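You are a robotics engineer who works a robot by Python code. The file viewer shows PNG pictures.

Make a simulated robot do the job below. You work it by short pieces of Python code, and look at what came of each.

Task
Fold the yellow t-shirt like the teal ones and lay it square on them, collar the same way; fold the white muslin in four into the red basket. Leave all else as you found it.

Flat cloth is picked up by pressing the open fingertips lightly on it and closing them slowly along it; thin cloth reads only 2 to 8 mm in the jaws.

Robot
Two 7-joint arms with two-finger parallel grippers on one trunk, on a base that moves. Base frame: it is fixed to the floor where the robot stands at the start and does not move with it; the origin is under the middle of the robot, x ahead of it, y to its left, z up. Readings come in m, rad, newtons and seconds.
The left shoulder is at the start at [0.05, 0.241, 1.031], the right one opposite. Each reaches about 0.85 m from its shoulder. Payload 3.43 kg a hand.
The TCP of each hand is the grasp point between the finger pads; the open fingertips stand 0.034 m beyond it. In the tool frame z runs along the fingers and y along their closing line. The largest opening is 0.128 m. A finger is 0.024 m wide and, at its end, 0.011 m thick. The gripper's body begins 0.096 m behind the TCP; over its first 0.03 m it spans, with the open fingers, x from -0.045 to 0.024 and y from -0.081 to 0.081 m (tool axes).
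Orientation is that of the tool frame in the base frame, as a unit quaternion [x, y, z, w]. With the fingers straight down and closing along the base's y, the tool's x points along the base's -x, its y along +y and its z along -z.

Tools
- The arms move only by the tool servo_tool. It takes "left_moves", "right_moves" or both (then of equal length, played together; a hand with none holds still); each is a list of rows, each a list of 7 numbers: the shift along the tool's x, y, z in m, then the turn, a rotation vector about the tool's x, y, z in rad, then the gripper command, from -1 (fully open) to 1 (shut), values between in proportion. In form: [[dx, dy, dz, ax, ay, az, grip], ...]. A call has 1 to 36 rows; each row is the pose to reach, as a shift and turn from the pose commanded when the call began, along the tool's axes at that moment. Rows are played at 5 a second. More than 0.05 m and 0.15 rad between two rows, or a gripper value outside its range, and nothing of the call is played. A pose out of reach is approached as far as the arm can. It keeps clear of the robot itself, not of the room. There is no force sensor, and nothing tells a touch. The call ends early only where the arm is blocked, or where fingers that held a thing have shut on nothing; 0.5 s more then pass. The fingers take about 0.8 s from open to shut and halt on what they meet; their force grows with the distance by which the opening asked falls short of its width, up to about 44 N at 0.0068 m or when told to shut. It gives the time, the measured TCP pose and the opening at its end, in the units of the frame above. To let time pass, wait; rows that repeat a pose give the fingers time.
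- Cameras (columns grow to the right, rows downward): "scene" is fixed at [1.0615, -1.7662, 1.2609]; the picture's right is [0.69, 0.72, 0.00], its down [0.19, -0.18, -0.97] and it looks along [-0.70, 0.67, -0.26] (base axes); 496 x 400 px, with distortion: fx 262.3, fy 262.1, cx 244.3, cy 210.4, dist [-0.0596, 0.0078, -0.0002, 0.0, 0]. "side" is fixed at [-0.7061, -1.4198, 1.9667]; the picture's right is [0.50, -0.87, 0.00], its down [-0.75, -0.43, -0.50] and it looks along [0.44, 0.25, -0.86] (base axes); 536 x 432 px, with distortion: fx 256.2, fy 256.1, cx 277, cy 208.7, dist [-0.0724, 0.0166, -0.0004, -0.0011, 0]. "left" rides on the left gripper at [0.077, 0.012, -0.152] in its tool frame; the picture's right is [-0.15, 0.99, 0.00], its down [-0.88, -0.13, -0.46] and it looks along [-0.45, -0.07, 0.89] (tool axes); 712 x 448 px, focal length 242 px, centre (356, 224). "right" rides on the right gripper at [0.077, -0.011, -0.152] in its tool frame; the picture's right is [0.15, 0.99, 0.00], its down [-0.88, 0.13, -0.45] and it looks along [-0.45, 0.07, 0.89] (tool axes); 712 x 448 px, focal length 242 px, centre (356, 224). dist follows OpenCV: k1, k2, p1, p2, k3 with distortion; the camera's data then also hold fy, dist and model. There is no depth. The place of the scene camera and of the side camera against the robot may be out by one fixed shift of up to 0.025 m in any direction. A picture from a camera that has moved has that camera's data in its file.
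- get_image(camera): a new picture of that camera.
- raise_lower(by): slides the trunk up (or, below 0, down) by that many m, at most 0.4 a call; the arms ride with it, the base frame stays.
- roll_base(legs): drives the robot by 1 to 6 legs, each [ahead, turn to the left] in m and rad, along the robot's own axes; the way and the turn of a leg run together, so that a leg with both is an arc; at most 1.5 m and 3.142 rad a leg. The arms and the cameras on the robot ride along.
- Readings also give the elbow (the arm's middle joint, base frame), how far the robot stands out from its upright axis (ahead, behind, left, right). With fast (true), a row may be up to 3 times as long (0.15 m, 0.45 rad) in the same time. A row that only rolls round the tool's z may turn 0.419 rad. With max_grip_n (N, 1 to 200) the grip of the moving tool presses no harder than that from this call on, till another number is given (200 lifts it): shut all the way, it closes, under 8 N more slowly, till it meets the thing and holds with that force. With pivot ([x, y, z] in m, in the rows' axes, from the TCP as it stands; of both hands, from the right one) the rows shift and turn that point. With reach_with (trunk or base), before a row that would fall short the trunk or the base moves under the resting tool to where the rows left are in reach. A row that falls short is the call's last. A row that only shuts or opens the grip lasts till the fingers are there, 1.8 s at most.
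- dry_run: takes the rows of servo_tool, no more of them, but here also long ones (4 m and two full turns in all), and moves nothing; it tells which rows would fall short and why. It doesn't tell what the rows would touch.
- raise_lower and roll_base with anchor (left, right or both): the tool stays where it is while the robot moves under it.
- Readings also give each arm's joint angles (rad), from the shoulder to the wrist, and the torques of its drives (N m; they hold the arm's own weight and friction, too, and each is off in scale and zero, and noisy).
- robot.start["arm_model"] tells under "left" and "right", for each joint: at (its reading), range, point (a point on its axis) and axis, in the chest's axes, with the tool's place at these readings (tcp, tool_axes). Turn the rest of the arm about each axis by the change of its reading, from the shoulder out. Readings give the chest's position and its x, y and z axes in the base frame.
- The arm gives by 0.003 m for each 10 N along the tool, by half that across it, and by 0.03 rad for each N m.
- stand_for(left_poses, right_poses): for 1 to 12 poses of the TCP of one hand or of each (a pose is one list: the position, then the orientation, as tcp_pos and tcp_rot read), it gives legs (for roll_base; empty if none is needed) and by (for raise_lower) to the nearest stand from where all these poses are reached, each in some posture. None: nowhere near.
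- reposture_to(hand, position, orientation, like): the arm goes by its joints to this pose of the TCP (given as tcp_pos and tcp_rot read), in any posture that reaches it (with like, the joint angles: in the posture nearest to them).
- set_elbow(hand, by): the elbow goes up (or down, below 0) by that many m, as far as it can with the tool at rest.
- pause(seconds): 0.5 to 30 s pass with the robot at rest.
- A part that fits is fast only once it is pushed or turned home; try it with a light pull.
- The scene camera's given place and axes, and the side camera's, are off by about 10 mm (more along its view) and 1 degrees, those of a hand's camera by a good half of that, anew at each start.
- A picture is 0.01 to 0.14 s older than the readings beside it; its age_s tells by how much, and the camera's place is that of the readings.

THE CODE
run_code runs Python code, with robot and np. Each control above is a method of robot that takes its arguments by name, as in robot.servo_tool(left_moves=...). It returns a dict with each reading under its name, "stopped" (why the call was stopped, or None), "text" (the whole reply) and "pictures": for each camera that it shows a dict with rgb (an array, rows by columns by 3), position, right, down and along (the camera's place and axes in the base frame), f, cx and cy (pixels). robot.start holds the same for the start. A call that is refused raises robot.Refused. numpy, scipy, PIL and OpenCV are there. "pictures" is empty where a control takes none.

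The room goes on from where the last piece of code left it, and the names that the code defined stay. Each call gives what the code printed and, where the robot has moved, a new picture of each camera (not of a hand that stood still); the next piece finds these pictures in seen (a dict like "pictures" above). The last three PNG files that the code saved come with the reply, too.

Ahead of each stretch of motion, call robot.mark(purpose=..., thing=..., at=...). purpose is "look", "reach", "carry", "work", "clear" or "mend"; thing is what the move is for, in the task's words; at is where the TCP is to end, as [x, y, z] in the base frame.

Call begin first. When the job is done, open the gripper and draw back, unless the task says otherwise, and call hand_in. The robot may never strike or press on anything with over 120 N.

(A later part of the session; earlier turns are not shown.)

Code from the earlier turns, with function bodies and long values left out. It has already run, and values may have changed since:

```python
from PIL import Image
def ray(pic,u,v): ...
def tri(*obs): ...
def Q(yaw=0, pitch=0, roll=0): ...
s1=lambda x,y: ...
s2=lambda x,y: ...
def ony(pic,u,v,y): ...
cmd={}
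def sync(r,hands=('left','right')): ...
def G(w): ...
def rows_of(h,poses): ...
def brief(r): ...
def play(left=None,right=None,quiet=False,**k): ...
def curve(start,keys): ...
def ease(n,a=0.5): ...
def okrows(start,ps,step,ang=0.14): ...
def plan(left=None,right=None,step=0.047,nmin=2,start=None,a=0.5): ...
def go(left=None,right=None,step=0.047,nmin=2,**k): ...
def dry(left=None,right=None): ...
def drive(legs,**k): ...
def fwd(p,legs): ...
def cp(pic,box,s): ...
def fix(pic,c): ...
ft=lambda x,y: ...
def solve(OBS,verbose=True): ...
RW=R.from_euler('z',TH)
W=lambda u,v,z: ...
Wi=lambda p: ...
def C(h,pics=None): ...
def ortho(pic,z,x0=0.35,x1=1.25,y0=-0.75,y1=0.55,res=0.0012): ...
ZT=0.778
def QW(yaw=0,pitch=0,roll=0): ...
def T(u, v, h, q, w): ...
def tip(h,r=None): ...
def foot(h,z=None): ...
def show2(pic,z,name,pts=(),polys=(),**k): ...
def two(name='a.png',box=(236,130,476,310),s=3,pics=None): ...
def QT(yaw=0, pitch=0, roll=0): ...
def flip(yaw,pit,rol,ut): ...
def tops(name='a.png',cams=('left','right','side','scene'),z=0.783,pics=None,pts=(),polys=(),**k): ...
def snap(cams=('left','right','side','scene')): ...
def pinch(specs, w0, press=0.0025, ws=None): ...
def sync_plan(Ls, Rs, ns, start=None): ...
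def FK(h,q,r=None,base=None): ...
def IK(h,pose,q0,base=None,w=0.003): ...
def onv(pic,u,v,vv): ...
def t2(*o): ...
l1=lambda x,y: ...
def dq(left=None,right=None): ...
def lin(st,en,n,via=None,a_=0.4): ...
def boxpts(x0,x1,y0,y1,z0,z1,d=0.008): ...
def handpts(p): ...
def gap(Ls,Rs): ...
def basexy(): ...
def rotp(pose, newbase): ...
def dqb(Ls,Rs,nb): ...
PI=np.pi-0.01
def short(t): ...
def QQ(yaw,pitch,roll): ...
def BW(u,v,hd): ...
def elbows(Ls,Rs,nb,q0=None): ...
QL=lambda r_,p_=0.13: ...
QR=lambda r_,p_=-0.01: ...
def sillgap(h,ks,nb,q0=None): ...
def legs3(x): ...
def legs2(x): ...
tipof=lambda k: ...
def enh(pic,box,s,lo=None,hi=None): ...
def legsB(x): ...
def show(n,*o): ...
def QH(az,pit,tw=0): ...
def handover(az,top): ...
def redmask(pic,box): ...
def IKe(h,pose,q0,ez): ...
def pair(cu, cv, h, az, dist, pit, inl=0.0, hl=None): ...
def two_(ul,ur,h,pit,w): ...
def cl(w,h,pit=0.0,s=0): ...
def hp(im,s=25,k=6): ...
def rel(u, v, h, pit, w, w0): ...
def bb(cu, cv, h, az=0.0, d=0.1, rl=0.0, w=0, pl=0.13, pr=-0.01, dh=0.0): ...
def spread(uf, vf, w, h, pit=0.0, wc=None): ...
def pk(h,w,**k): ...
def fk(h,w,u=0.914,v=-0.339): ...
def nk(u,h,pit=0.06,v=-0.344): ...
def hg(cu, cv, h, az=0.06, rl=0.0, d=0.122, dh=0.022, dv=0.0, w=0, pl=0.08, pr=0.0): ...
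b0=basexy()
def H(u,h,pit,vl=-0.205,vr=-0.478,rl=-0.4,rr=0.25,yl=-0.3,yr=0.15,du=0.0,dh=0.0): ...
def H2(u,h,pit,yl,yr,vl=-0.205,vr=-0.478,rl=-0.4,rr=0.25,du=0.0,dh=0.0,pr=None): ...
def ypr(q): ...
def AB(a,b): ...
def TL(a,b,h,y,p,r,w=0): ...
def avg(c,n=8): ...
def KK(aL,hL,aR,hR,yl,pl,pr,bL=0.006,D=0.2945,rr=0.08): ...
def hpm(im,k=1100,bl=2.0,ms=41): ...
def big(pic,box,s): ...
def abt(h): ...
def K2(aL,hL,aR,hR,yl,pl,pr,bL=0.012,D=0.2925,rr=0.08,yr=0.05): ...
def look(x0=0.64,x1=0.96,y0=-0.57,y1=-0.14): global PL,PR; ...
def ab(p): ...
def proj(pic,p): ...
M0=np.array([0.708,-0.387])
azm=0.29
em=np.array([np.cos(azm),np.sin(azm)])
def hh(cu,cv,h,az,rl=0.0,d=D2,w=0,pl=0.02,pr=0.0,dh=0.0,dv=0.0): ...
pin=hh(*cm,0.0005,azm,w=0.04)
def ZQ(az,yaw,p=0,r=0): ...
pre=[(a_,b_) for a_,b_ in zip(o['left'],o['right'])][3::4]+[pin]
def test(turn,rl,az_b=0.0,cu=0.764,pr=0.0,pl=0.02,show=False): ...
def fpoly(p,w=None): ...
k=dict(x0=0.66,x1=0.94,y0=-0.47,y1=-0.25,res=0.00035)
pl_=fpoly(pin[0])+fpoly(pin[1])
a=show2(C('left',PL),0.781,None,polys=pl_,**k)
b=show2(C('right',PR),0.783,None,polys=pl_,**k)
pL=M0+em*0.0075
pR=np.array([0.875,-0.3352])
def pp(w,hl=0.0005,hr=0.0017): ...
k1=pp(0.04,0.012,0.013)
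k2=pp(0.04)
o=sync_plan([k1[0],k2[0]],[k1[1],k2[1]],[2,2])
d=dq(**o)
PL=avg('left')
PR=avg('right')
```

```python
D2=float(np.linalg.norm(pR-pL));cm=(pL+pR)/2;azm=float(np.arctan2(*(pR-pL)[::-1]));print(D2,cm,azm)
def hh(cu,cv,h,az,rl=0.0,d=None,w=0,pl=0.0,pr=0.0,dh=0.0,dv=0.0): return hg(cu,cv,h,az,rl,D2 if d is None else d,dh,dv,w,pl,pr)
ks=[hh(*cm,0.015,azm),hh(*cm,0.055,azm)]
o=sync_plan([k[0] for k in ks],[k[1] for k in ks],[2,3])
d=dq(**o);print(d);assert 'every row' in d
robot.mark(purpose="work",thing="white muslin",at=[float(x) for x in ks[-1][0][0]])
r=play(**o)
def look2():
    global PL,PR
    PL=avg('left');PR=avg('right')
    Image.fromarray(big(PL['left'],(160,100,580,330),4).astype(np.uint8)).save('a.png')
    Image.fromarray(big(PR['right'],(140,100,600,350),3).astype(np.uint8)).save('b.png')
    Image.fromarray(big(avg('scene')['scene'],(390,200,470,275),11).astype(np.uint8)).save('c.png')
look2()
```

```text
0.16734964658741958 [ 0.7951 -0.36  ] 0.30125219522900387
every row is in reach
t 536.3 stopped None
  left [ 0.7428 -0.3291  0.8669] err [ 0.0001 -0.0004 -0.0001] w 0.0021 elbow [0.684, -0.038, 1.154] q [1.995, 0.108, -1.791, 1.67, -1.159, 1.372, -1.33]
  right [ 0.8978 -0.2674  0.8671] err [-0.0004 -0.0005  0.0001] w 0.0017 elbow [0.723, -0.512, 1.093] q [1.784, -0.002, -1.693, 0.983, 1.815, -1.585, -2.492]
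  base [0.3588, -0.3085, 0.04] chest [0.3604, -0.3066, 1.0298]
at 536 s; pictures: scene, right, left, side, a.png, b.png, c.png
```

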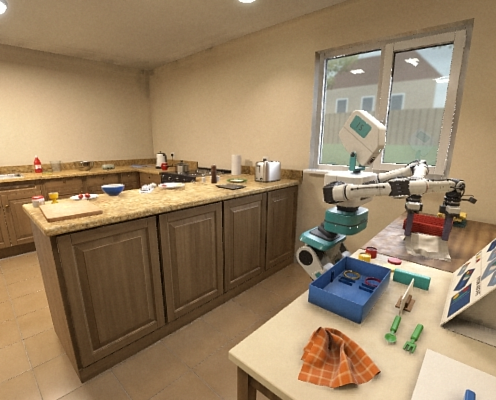

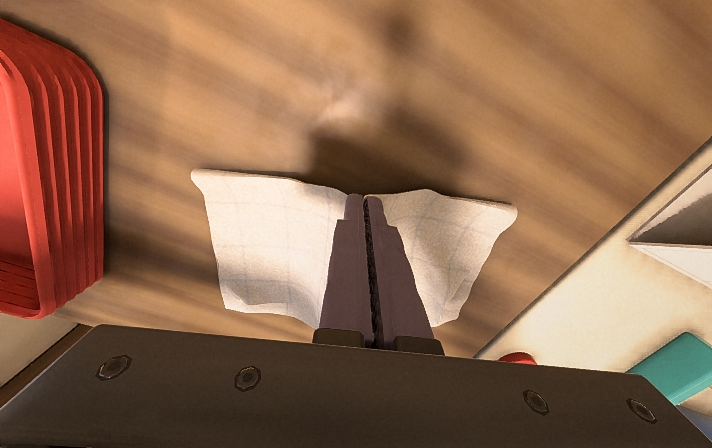

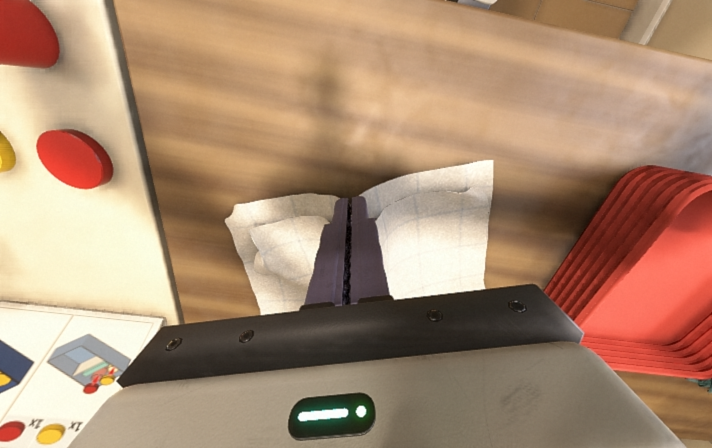

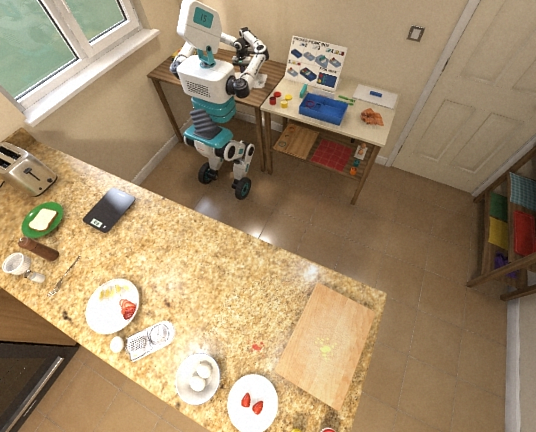

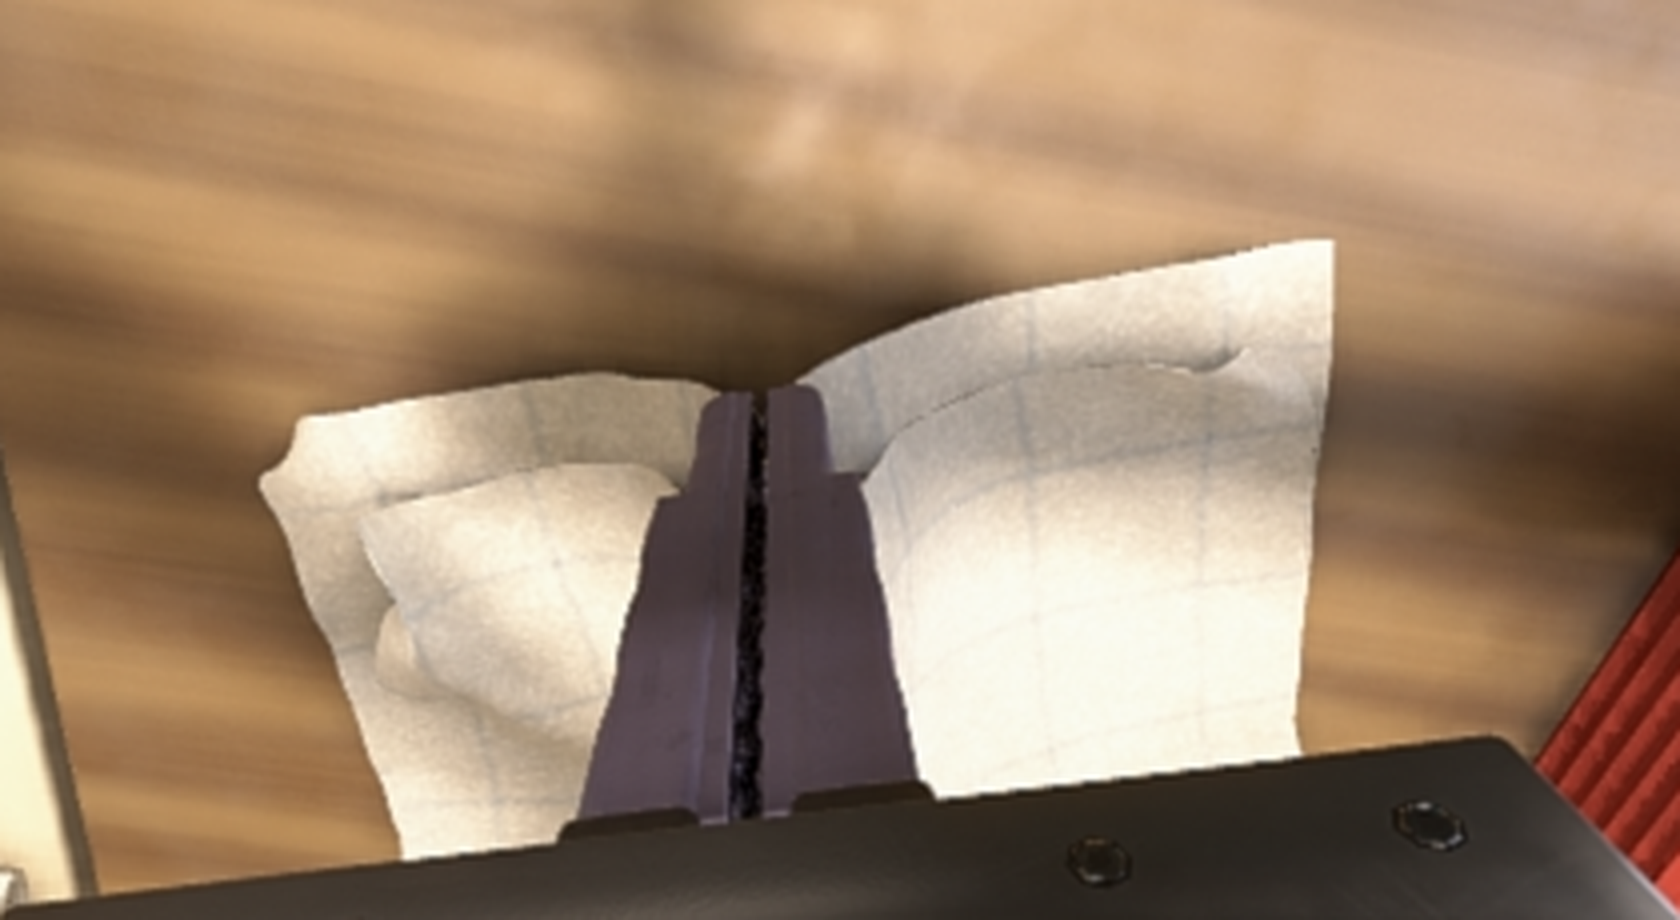

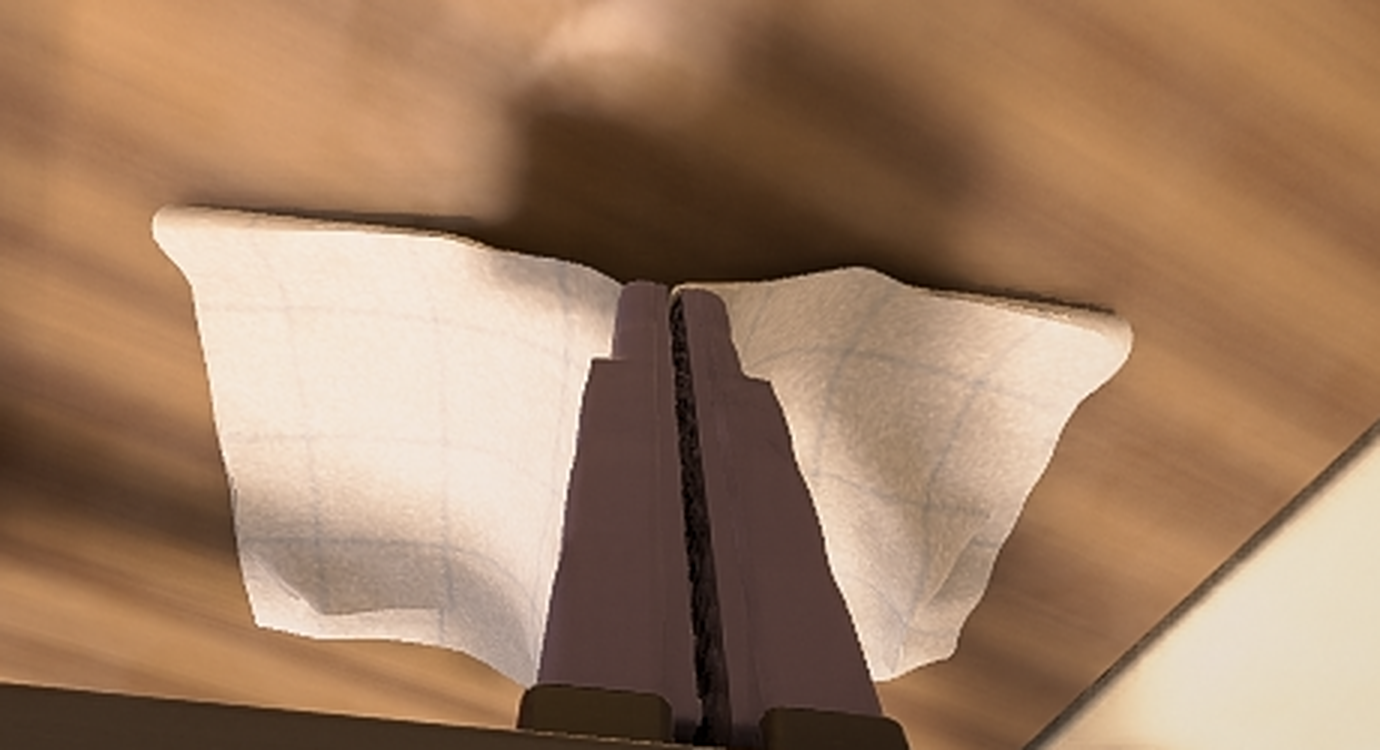

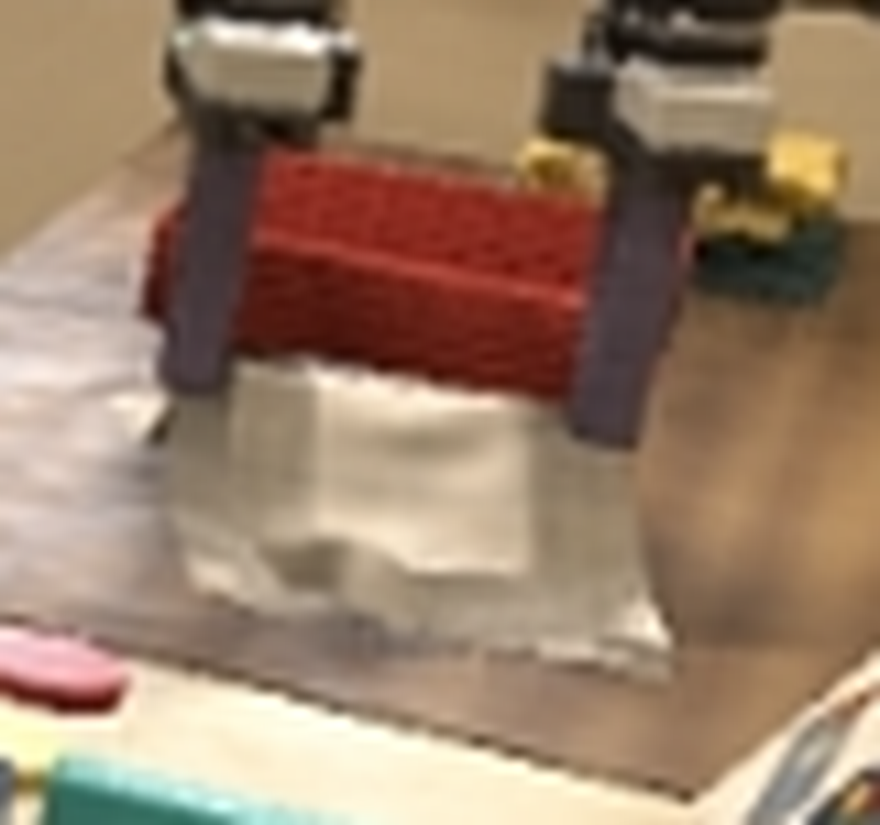

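```python
ks=[hh(*cm,0.11,azm,pr=-0.04),hh(cm[0]-0.006,cm[1]-0.002,0.16,azm-0.03,pr=-0.1),hh(cm[0]-0.008,cm[1]-0.002,0.195,azm-0.1,pr=-0.13)]
for prs in ((0,0,0),(0.04,0.1,0.13)):
    ks=[hh(*cm,0.11,azm,pr=prs[0]),hh(cm[0]-0.006,cm[1]-0.002,0.16,azm-0.03,pr=prs[1]),hh(cm[0]-0.008,cm[1]-0.002,0.195,azm-0.1,pr=prs[2])]
    o=sync_plan([k[0] for k in ks],[k[1] for k in ks],[3,3,3])
    d=dq(**o);print(d,gap(o['left'],o['right']).min())
    if 'every row' in d: break
assert 'every row' in d
robot.mark(purpose="work",thing="white muslin",at=[float(x) for x in ks[-1][0][0]])
r=play(**o)
look2()
Image.fromarray(np.hstack([big(avg('scene')['scene'],(390,190,470,270),10),big(avg('side')['side'],(215,35,295,115),10)]).astype(np.uint8)).save('c.png')
```

```text
every row is in reach 0.076
t 538.6 stopped None
  left [ 0.7324 -0.3236  1.0068] err [ 0.0002 -0.0002 -0.0002] w 0.0021 elbow [0.655, -0.0351, 1.207] q [2.175, 0.122, -1.597, 1.51, -0.974, 1.651, -1.499]
  right [ 0.8931 -0.2776  1.0075] err [ 0.     -0.0002  0.0005] w 0.0017 elbow [0.698, -0.49, 1.159] q [2.0, -0.079, -1.614, 0.735, 1.923, -1.834, -2.524]
  base [0.3588, -0.3085, 0.04] chest [0.3604, -0.3065, 1.0316]
at 540 s; pictures: scene, right, left, side, a.png, b.png, c.png
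```

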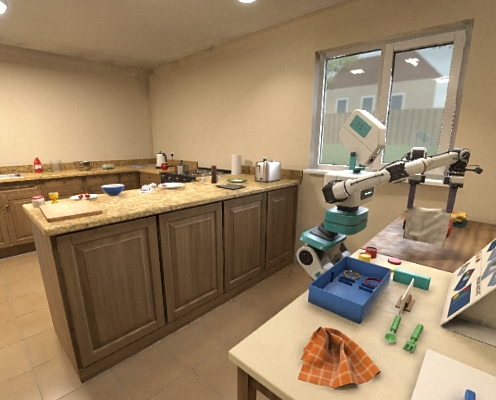

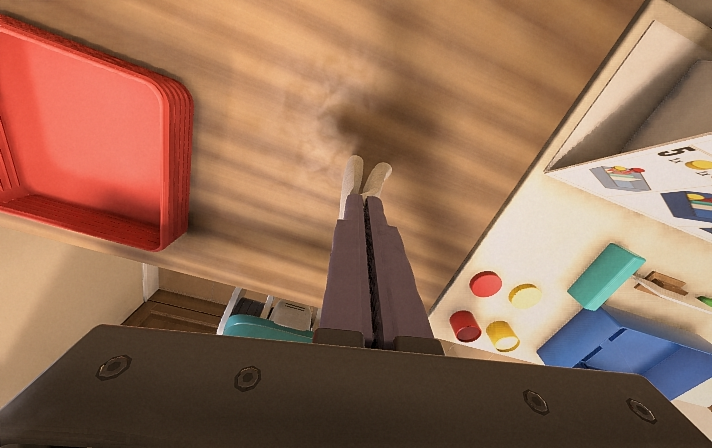

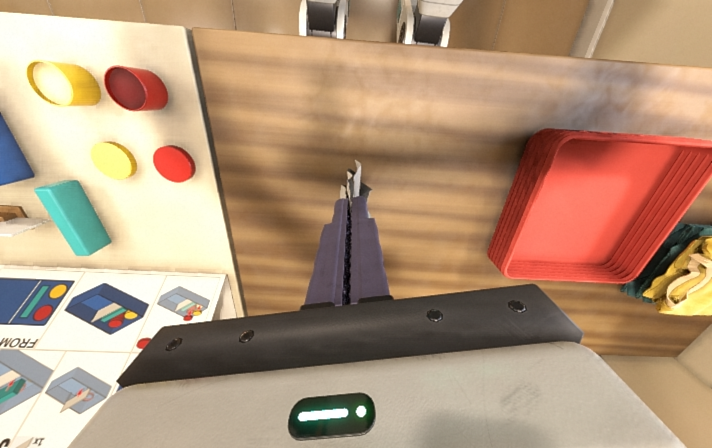

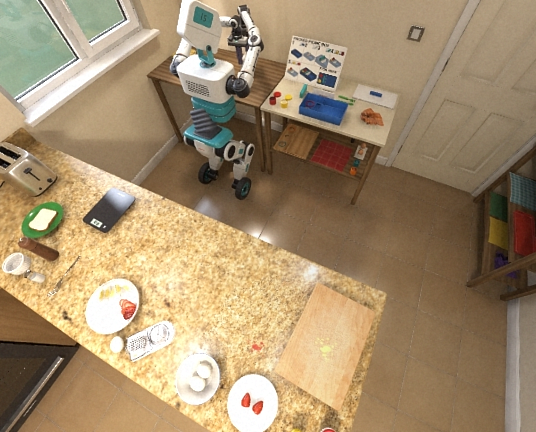

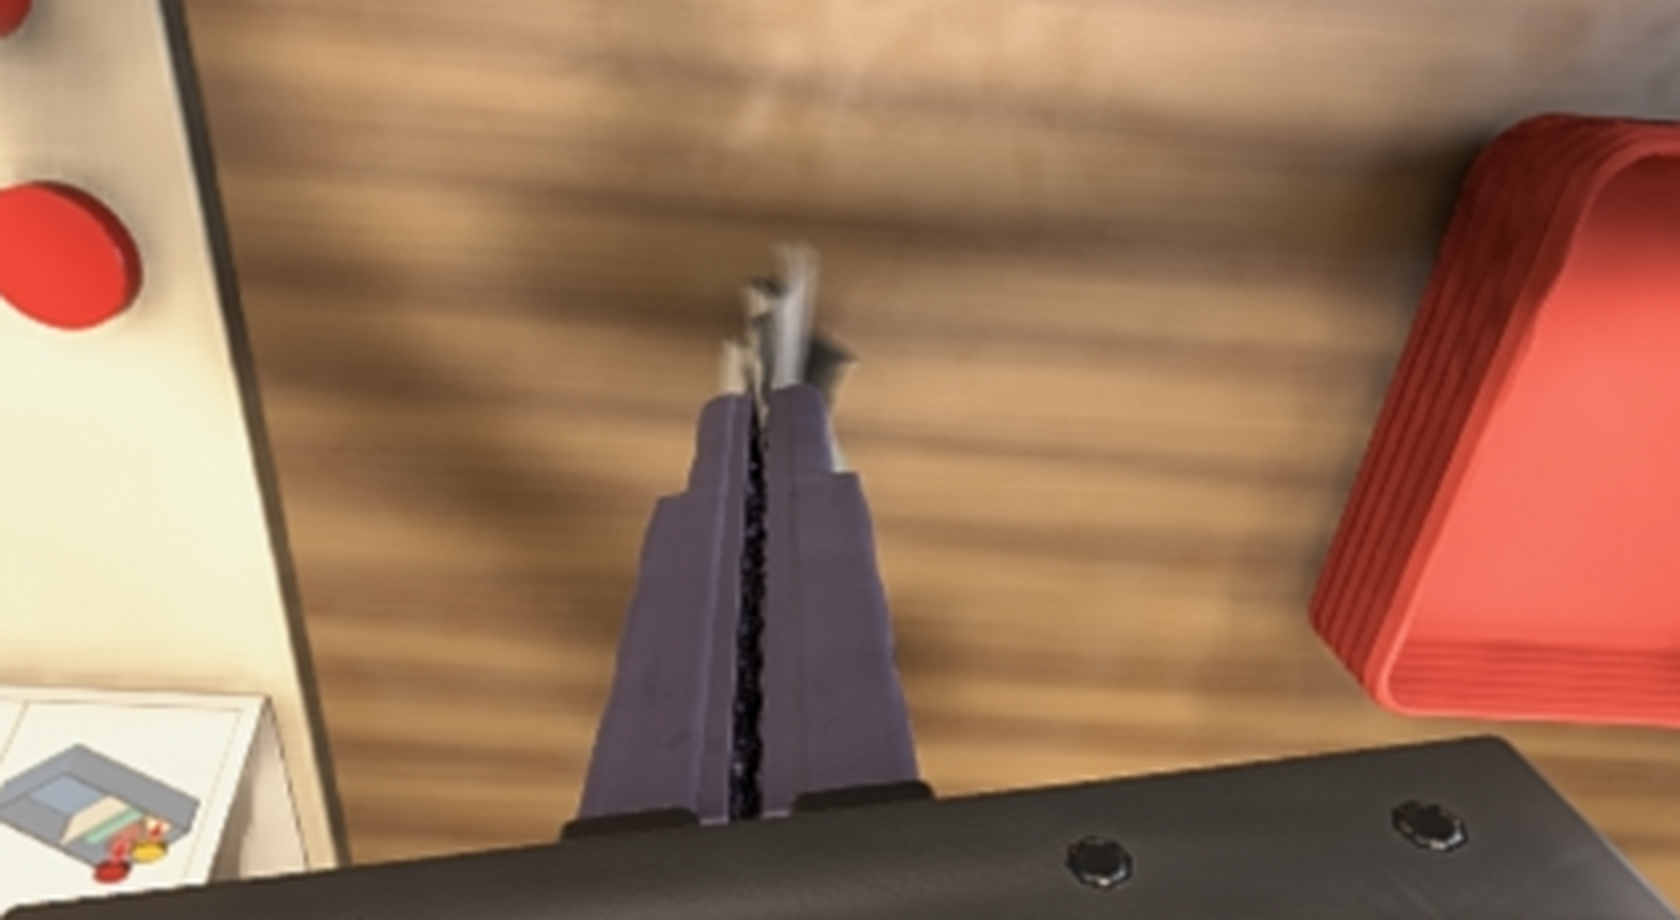

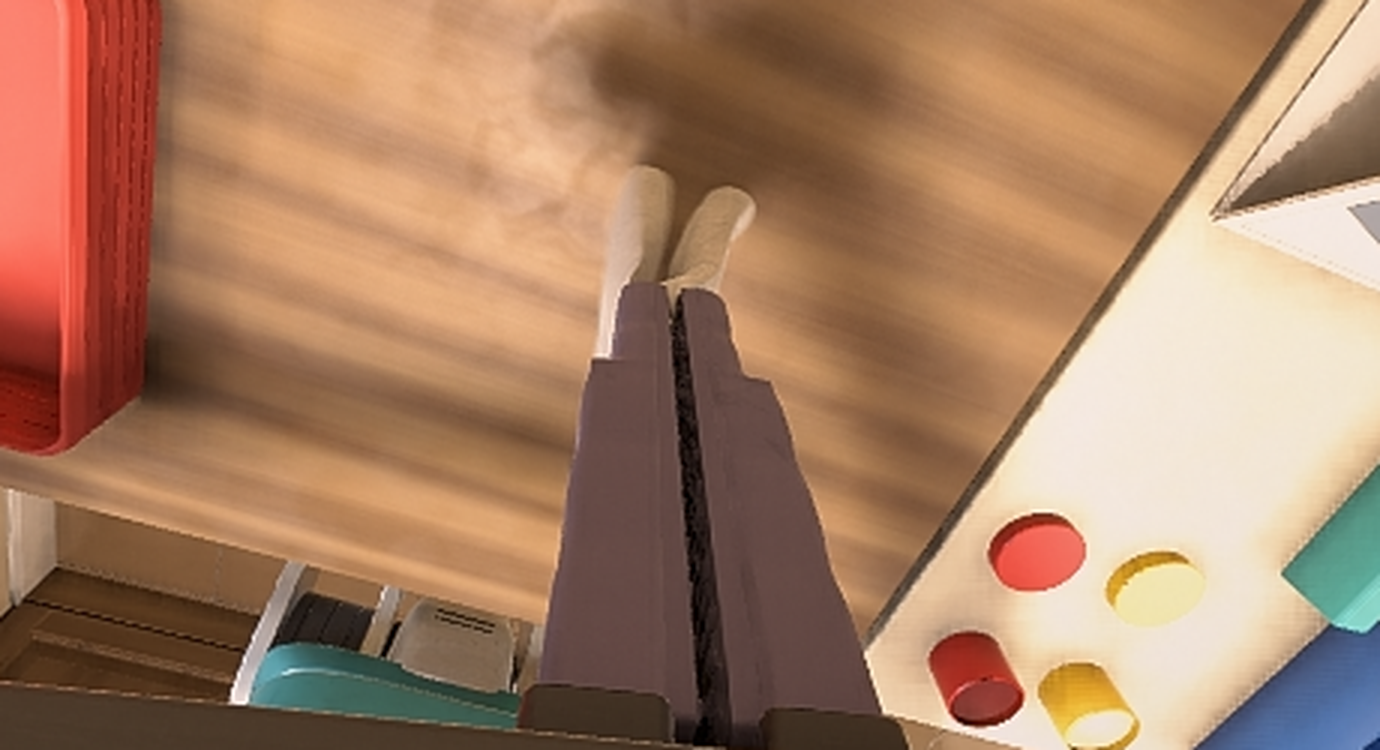

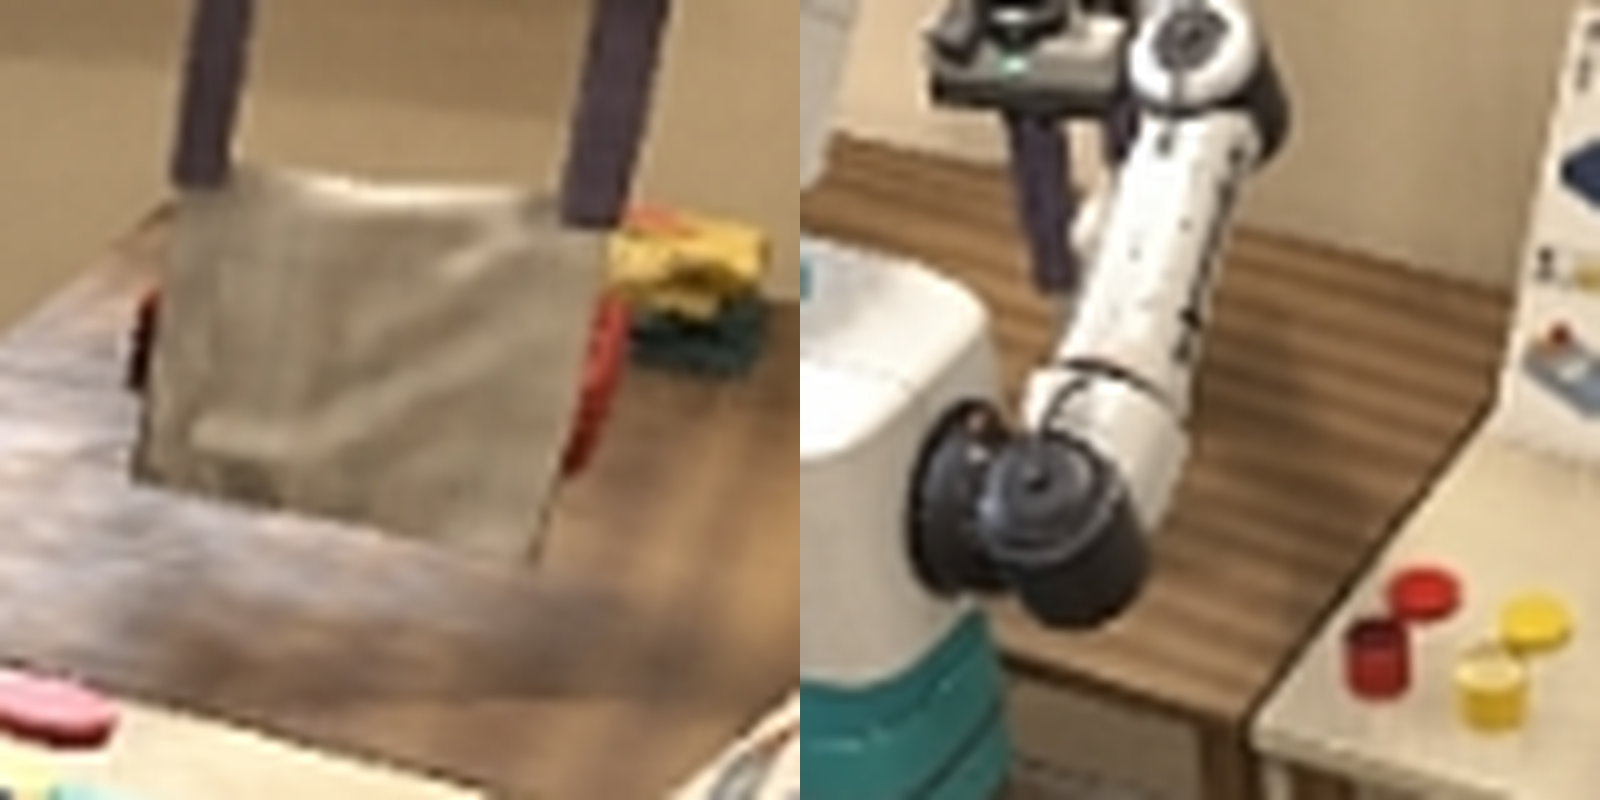

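```python
PL=avg('left',4);PR=avg('right',4);Ps=avg('scene')
cs=C('scene',Ps);g=cp(cs,(390,190,470,270),10)
tl=tip('left');tr=tip('right');e=(tr-tl)[:2];e/=np.linalg.norm(e);nrm=RW.apply([-e[1],e[0],0]);p0=W(tl[0],tl[1],ZT)
def onpl(pic,x,y):
    o_,d_=ray(pic,x,y);p=o_+d_*((p0-o_)@nrm)/(d_@nrm);q=Wi(p);return np.round([(q[:2]-tl[:2])@e,q[2]-ZT],4)
for n,px in (('tipL',(200,188)),('tipR',(595,227)),('botL',(132,483)),('botR',(533,565)),('topmid',(400,182)),('botmid',(330,518))): print(n,onpl(*g(*px)))
k=dict(x0=0.6,x1=0.95,y0=-0.16,y1=0.22,res=0.0006)
Image.fromarray(np.hstack([show2(C('left',PL),ZT+0.057,None,**k),show2(C('right',PR),ZT+0.057,None,**k)])).save('a.png')
Image.fromarray(np.hstack([show2(C('left',PL),ZT+0.004,None,**k),show2(C('right',PR),ZT+0.004,None,**k)])).save('b.png')
Image.fromarray(big(PL['left'],(480,110,712,330),5).astype(np.uint8)).save('c.png')
```

```text
tipL [0.0015 0.1884]
tipR [0.1693 0.1912]
botL [-0.0072  0.0294]
botR [0.1722 0.0195]
topmid [0.0866 0.2026]
botmid [0.0831 0.0273]
at 540 s; pictures: a.png, b.png, c.png
```

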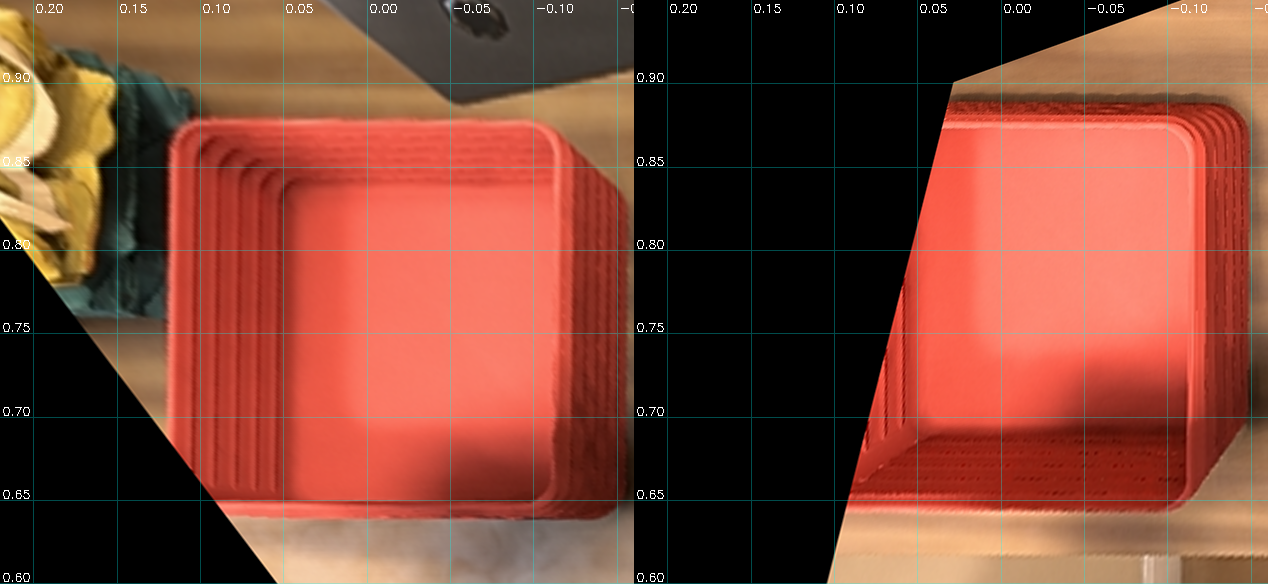

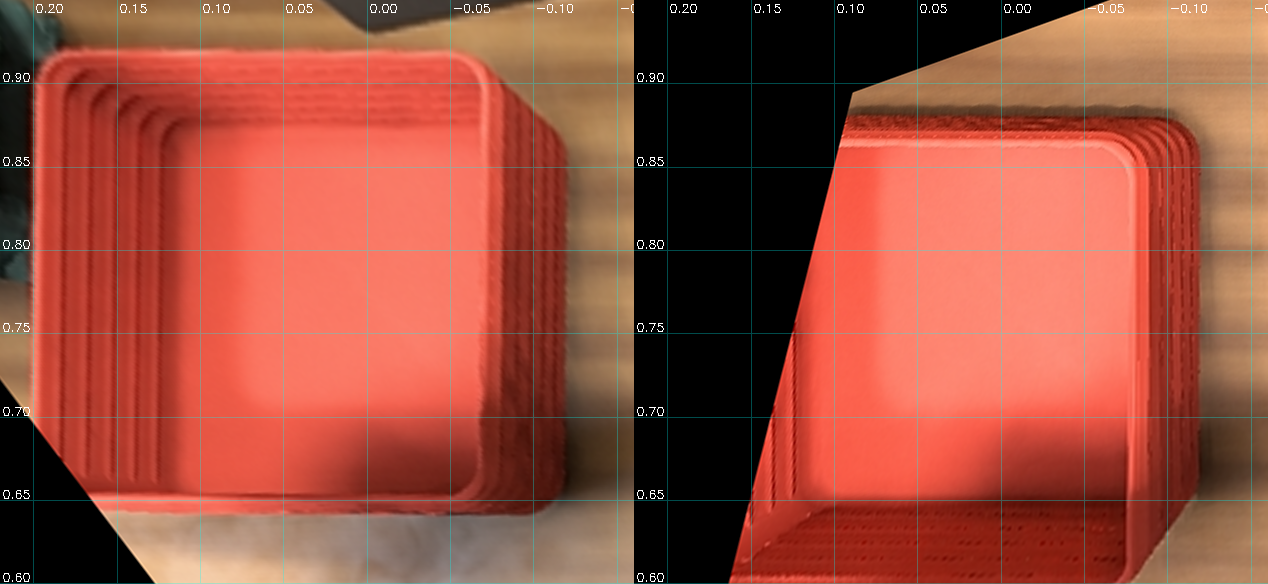

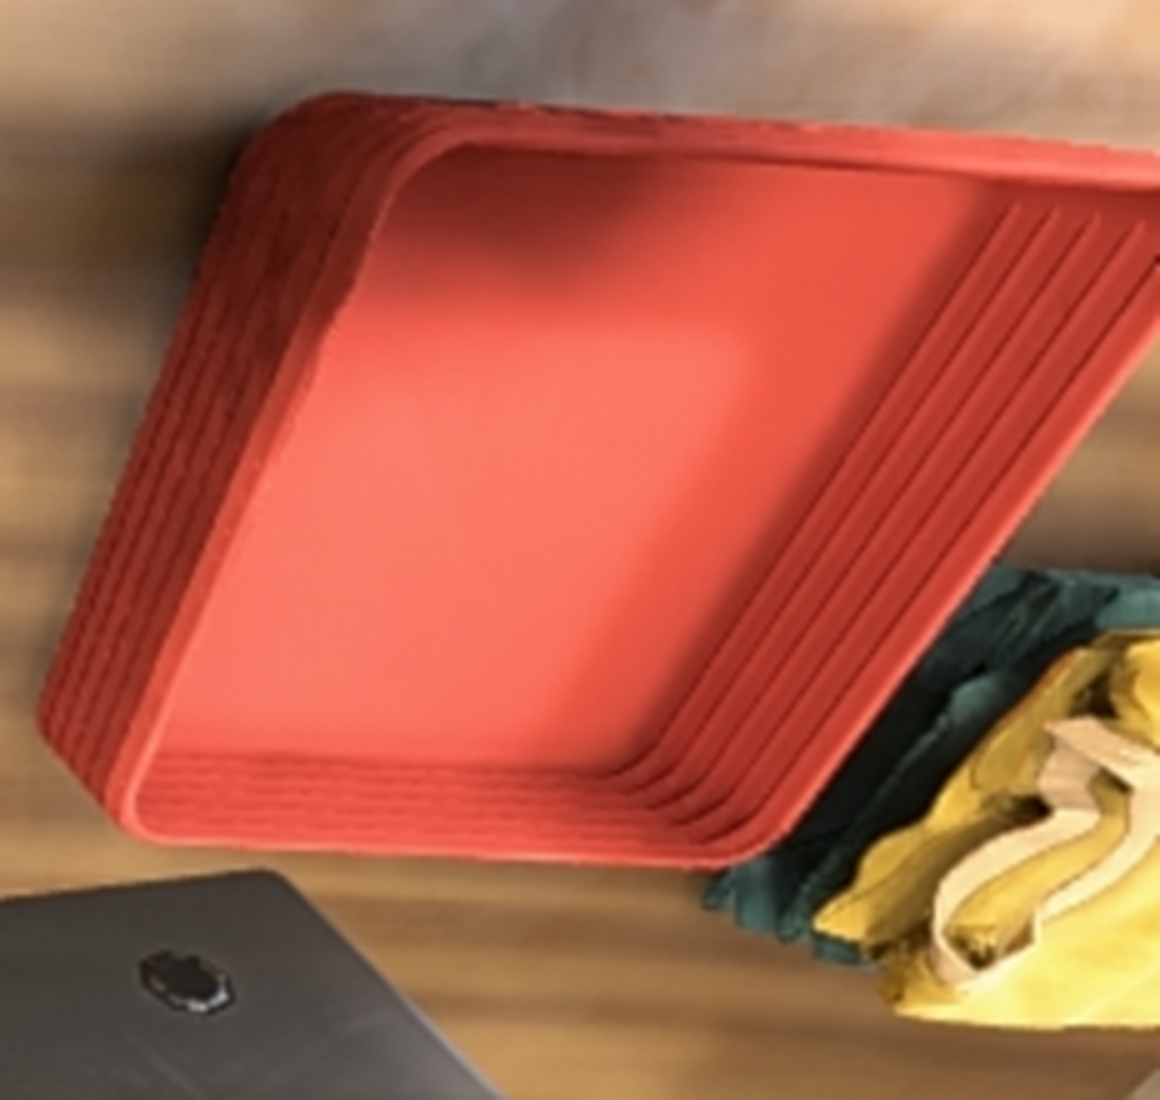

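```python
CU=0.762
def seqB(rl=0.4,az=0.0,cu=CU):
    return [hh(cu,0.075,0.252,az,rl=rl,dh=-0.004),hh(cu,0.09,0.21,az,rl=rl,dh=-0.007),hh(cu,0.088,0.172,az,rl=rl,dh=-0.008),hh(cu,0.065,0.152,az,rl=rl,dh=-0.006,dv=-0.002),hh(cu,0.025,0.115,az,rl=rl+0.04,dh=-0.004,dv=-0.004),hh(cu,-0.02,0.068,az,rl=0.48,dh=-0.002,dv=-0.006),hh(cu,-0.05,0.033,az,rl=0.5,dv=-0.007)]
for turn in (0.75,0.8,0.85,0.9):
  for rl in (0.35,0.45):
    nb=b0+[0,0,turn]
    sq=[tuple(rotp(p,nb) for p in s) for s in seqB(rl)]
    c_end=(tipof(sq[0][0])+tipof(sq[0][1]))/2
    c_now=(tipof(cmd['left'])+tipof(cmd['right']))/2
    mids=[hh(*((1-t)*c_now+t*c_end),0.2*(1-t)-turn*t,rl=rl*t) for t in (0.33,0.66)]
    al=mids+sq
    print(turn,rl,np.round(c_end,3),dq(left=[a[0] for a in al],right=[a[1] for a in al])[:230])
```

```text
0.75 0.35 [ 0.927 -0.327  0.254] right hand would fall short: row 2, 3 (row 2: the arm is stretched; short by 0.039 m and 0.279 rad; another posture of the arm reaches the last pose; with reach_with the robot looks for a place from which the rows are in reach)
0.75 0.45 [ 0.927 -0.327  0.254] every row is in reach
0.8 0.35 [ 0.926 -0.356  0.254] every row is in reach
0.8 0.45 [ 0.926 -0.356  0.254] every row is in reach
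0.85 0.35 [ 0.925 -0.386  0.254] every row is in reach
0.85 0.45 [ 0.925 -0.386  0.254] every row is in reach
0.9 0.35 [ 0.921 -0.415  0.254] left hand would fall short: row 3 (row 3: joint 7 at its end (1 is at the shoulder); short by 0.005 m and 0.035 rad; another posture of the arm reaches the last pose; with reach_with the robot looks for a place from which the rows
0.9 0.45 [ 0.921 -0.415  0.254] every row is in reach
at 540 s; pictures: scene, side
```

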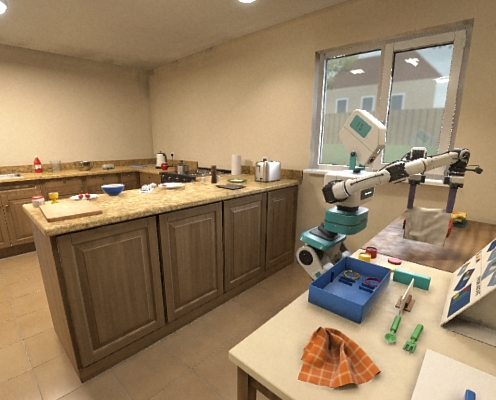

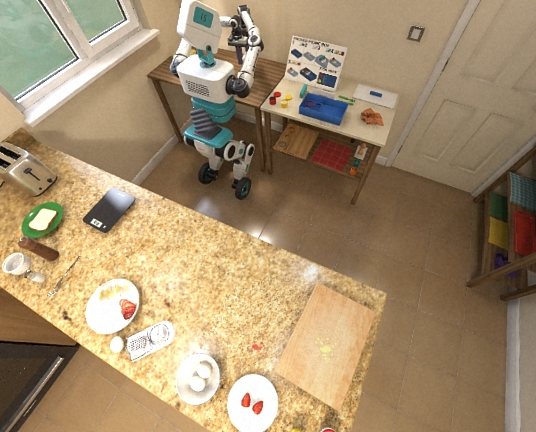

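```python
turn=0.82;rl=0.4;nb=b0+[0,0,turn]
end=tuple(rotp(p,nb) for p in seqB(rl)[0])
c_end=(tipof(end[0])+tipof(end[1]))/2;c_now=(tipof(cmd['left'])+tipof(cmd['right']))/2
az0=float(np.arctan2(*(tipof(cmd['right'])-tipof(cmd['left']))[1::-1]))
n=14;ts=[0.5-0.5*np.cos(np.pi*i/n) for i in range(1,n+1)];ts=[0.6*t+0.4*i/n for i,t in enumerate(ts,1)]
ks=[hh(*((1-t)*c_now+t*c_end)[:2],(1-t)*0.195+t*0.252,az0*(1-t)-turn*t,rl=rl*min(1,t*1.15),dh=-0.004*t) for t in ts]
o={'left':[k[0] for k in ks],'right':[k[1] for k in ks]}
print(okrows(cmd['left'],o['left'],0.0495,0.149),okrows(cmd['right'],o['right'],0.0495,0.149),np.linalg.norm(ks[-1][0][0]-end[0][0]))
d=dq(**o);print(d,gap(o['left'],o['right']).min())
pts=np.array([Wi(x) for p in o['right'] for x in handpts(p)]);i=pts[:,1].argmin();print(pts[i],pts[:,0].max())
assert 'every row' in d and pts[i,1]>-0.595
robot.mark(purpose="carry",thing="white muslin",at=[float(x) for x in seqB(rl)[-1][0][0]])
r=play(**o)
```

```text
True True 1.1102230246251565e-16
every row is in reach 0.077
[ 0.9678 -0.5799  1.2183] 1.032076498009579
t 543.7 stopped None
  left [ 0.8804 -0.2493  1.0615] err [-0.0005 -0.0002  0.0002] w 0.0021 elbow [0.642, -0.08, 1.225] q [2.265, -0.021, -1.833, 1.049, -1.243, 1.791, -2.969]
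  right [ 1.0041 -0.3625  1.0657] err [-0.     -0.0002  0.0004] w 0.0017 elbow [0.698, -0.564, 1.168] q [2.035, 0.162, -1.621, 0.656, 1.934, -1.557, -1.796]
  base [0.3588, -0.3085, 0.04] chest [0.3603, -0.3065, 1.0308]
at 544 s; pictures: scene, right, left, side
```

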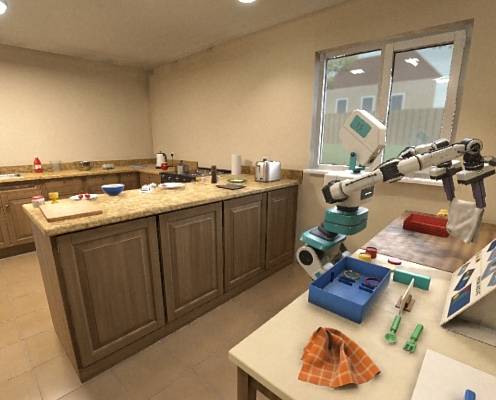

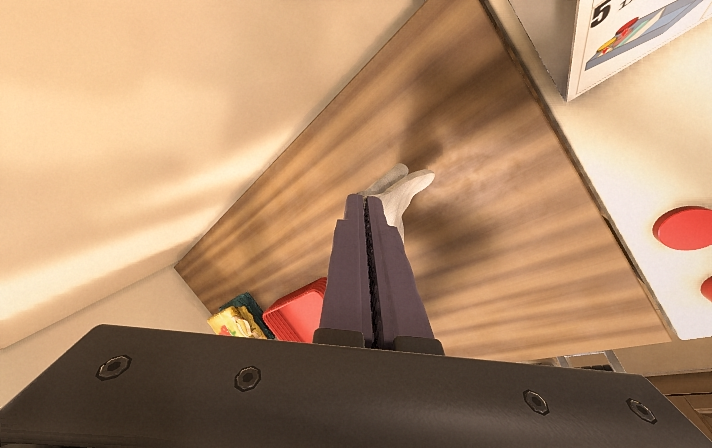

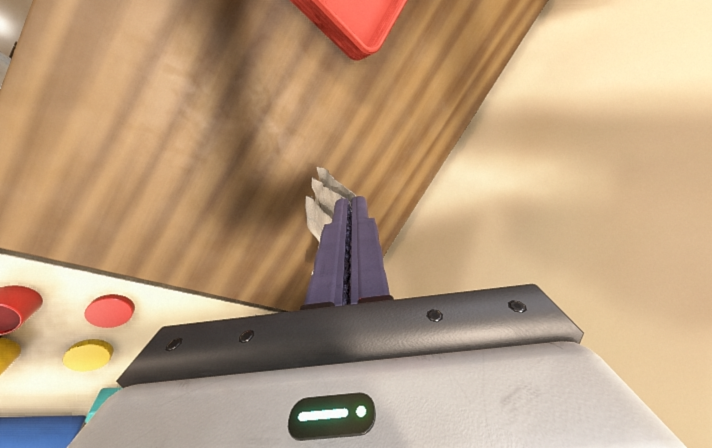

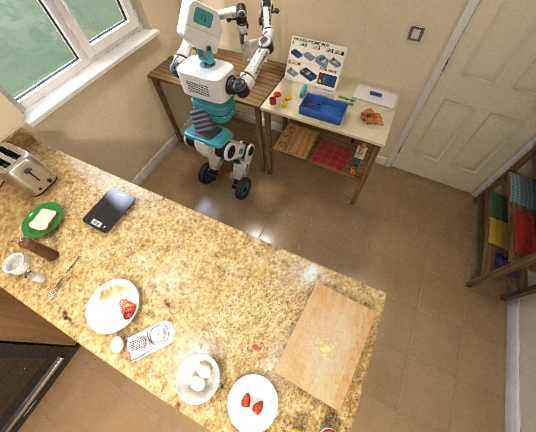

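```python
r=drive([[0,turn]])
print(tip('left'),tip('right'),ypr(cmd['left'][1]),ypr(cmd['right'][1]))
PL=avg('left',3);PR=avg('right',3)
k=dict(x0=0.6,x1=0.95,y0=-0.16,y1=0.22,res=0.0006)
Image.fromarray(np.hstack([show2(C('left',PL),ZT+0.057,None,**k),show2(C('right',PR),ZT+0.057,None,**k)])).save('a.png')
Image.fromarray(np.hstack([big(avg('scene',4)['scene'],(390,165,470,245),10),big(avg('side',4)['side'],(160,15,240,95),10)]).astype(np.uint8)).save('c.png')
```

```text
t 546.7 stopped None
  left [0.6696 0.1157 1.0607] err [0. 0. 0.] w 0.0021 elbow [0.384, 0.055, 1.224] q [2.264, -0.024, -1.833, 1.047, -1.244, 1.791, -2.969]
  right [0.8357 0.1304 1.0653] err [0. 0. 0.] w 0.0017 elbow [0.779, -0.232, 1.168] q [2.033, 0.164, -1.618, 0.661, 1.932, -1.555, -1.792]
  base [0.3604, -0.3046, 0.873] chest [0.3599, -0.3065, 1.0308]
[0.6763 0.0772 0.2515] [0.8432 0.079  0.256 ] [ 0.01 -0.01  0.41] [ 3.14 -0.    0.4 ]
at 549 s; pictures: scene, right, left, side, a.png, c.png
```

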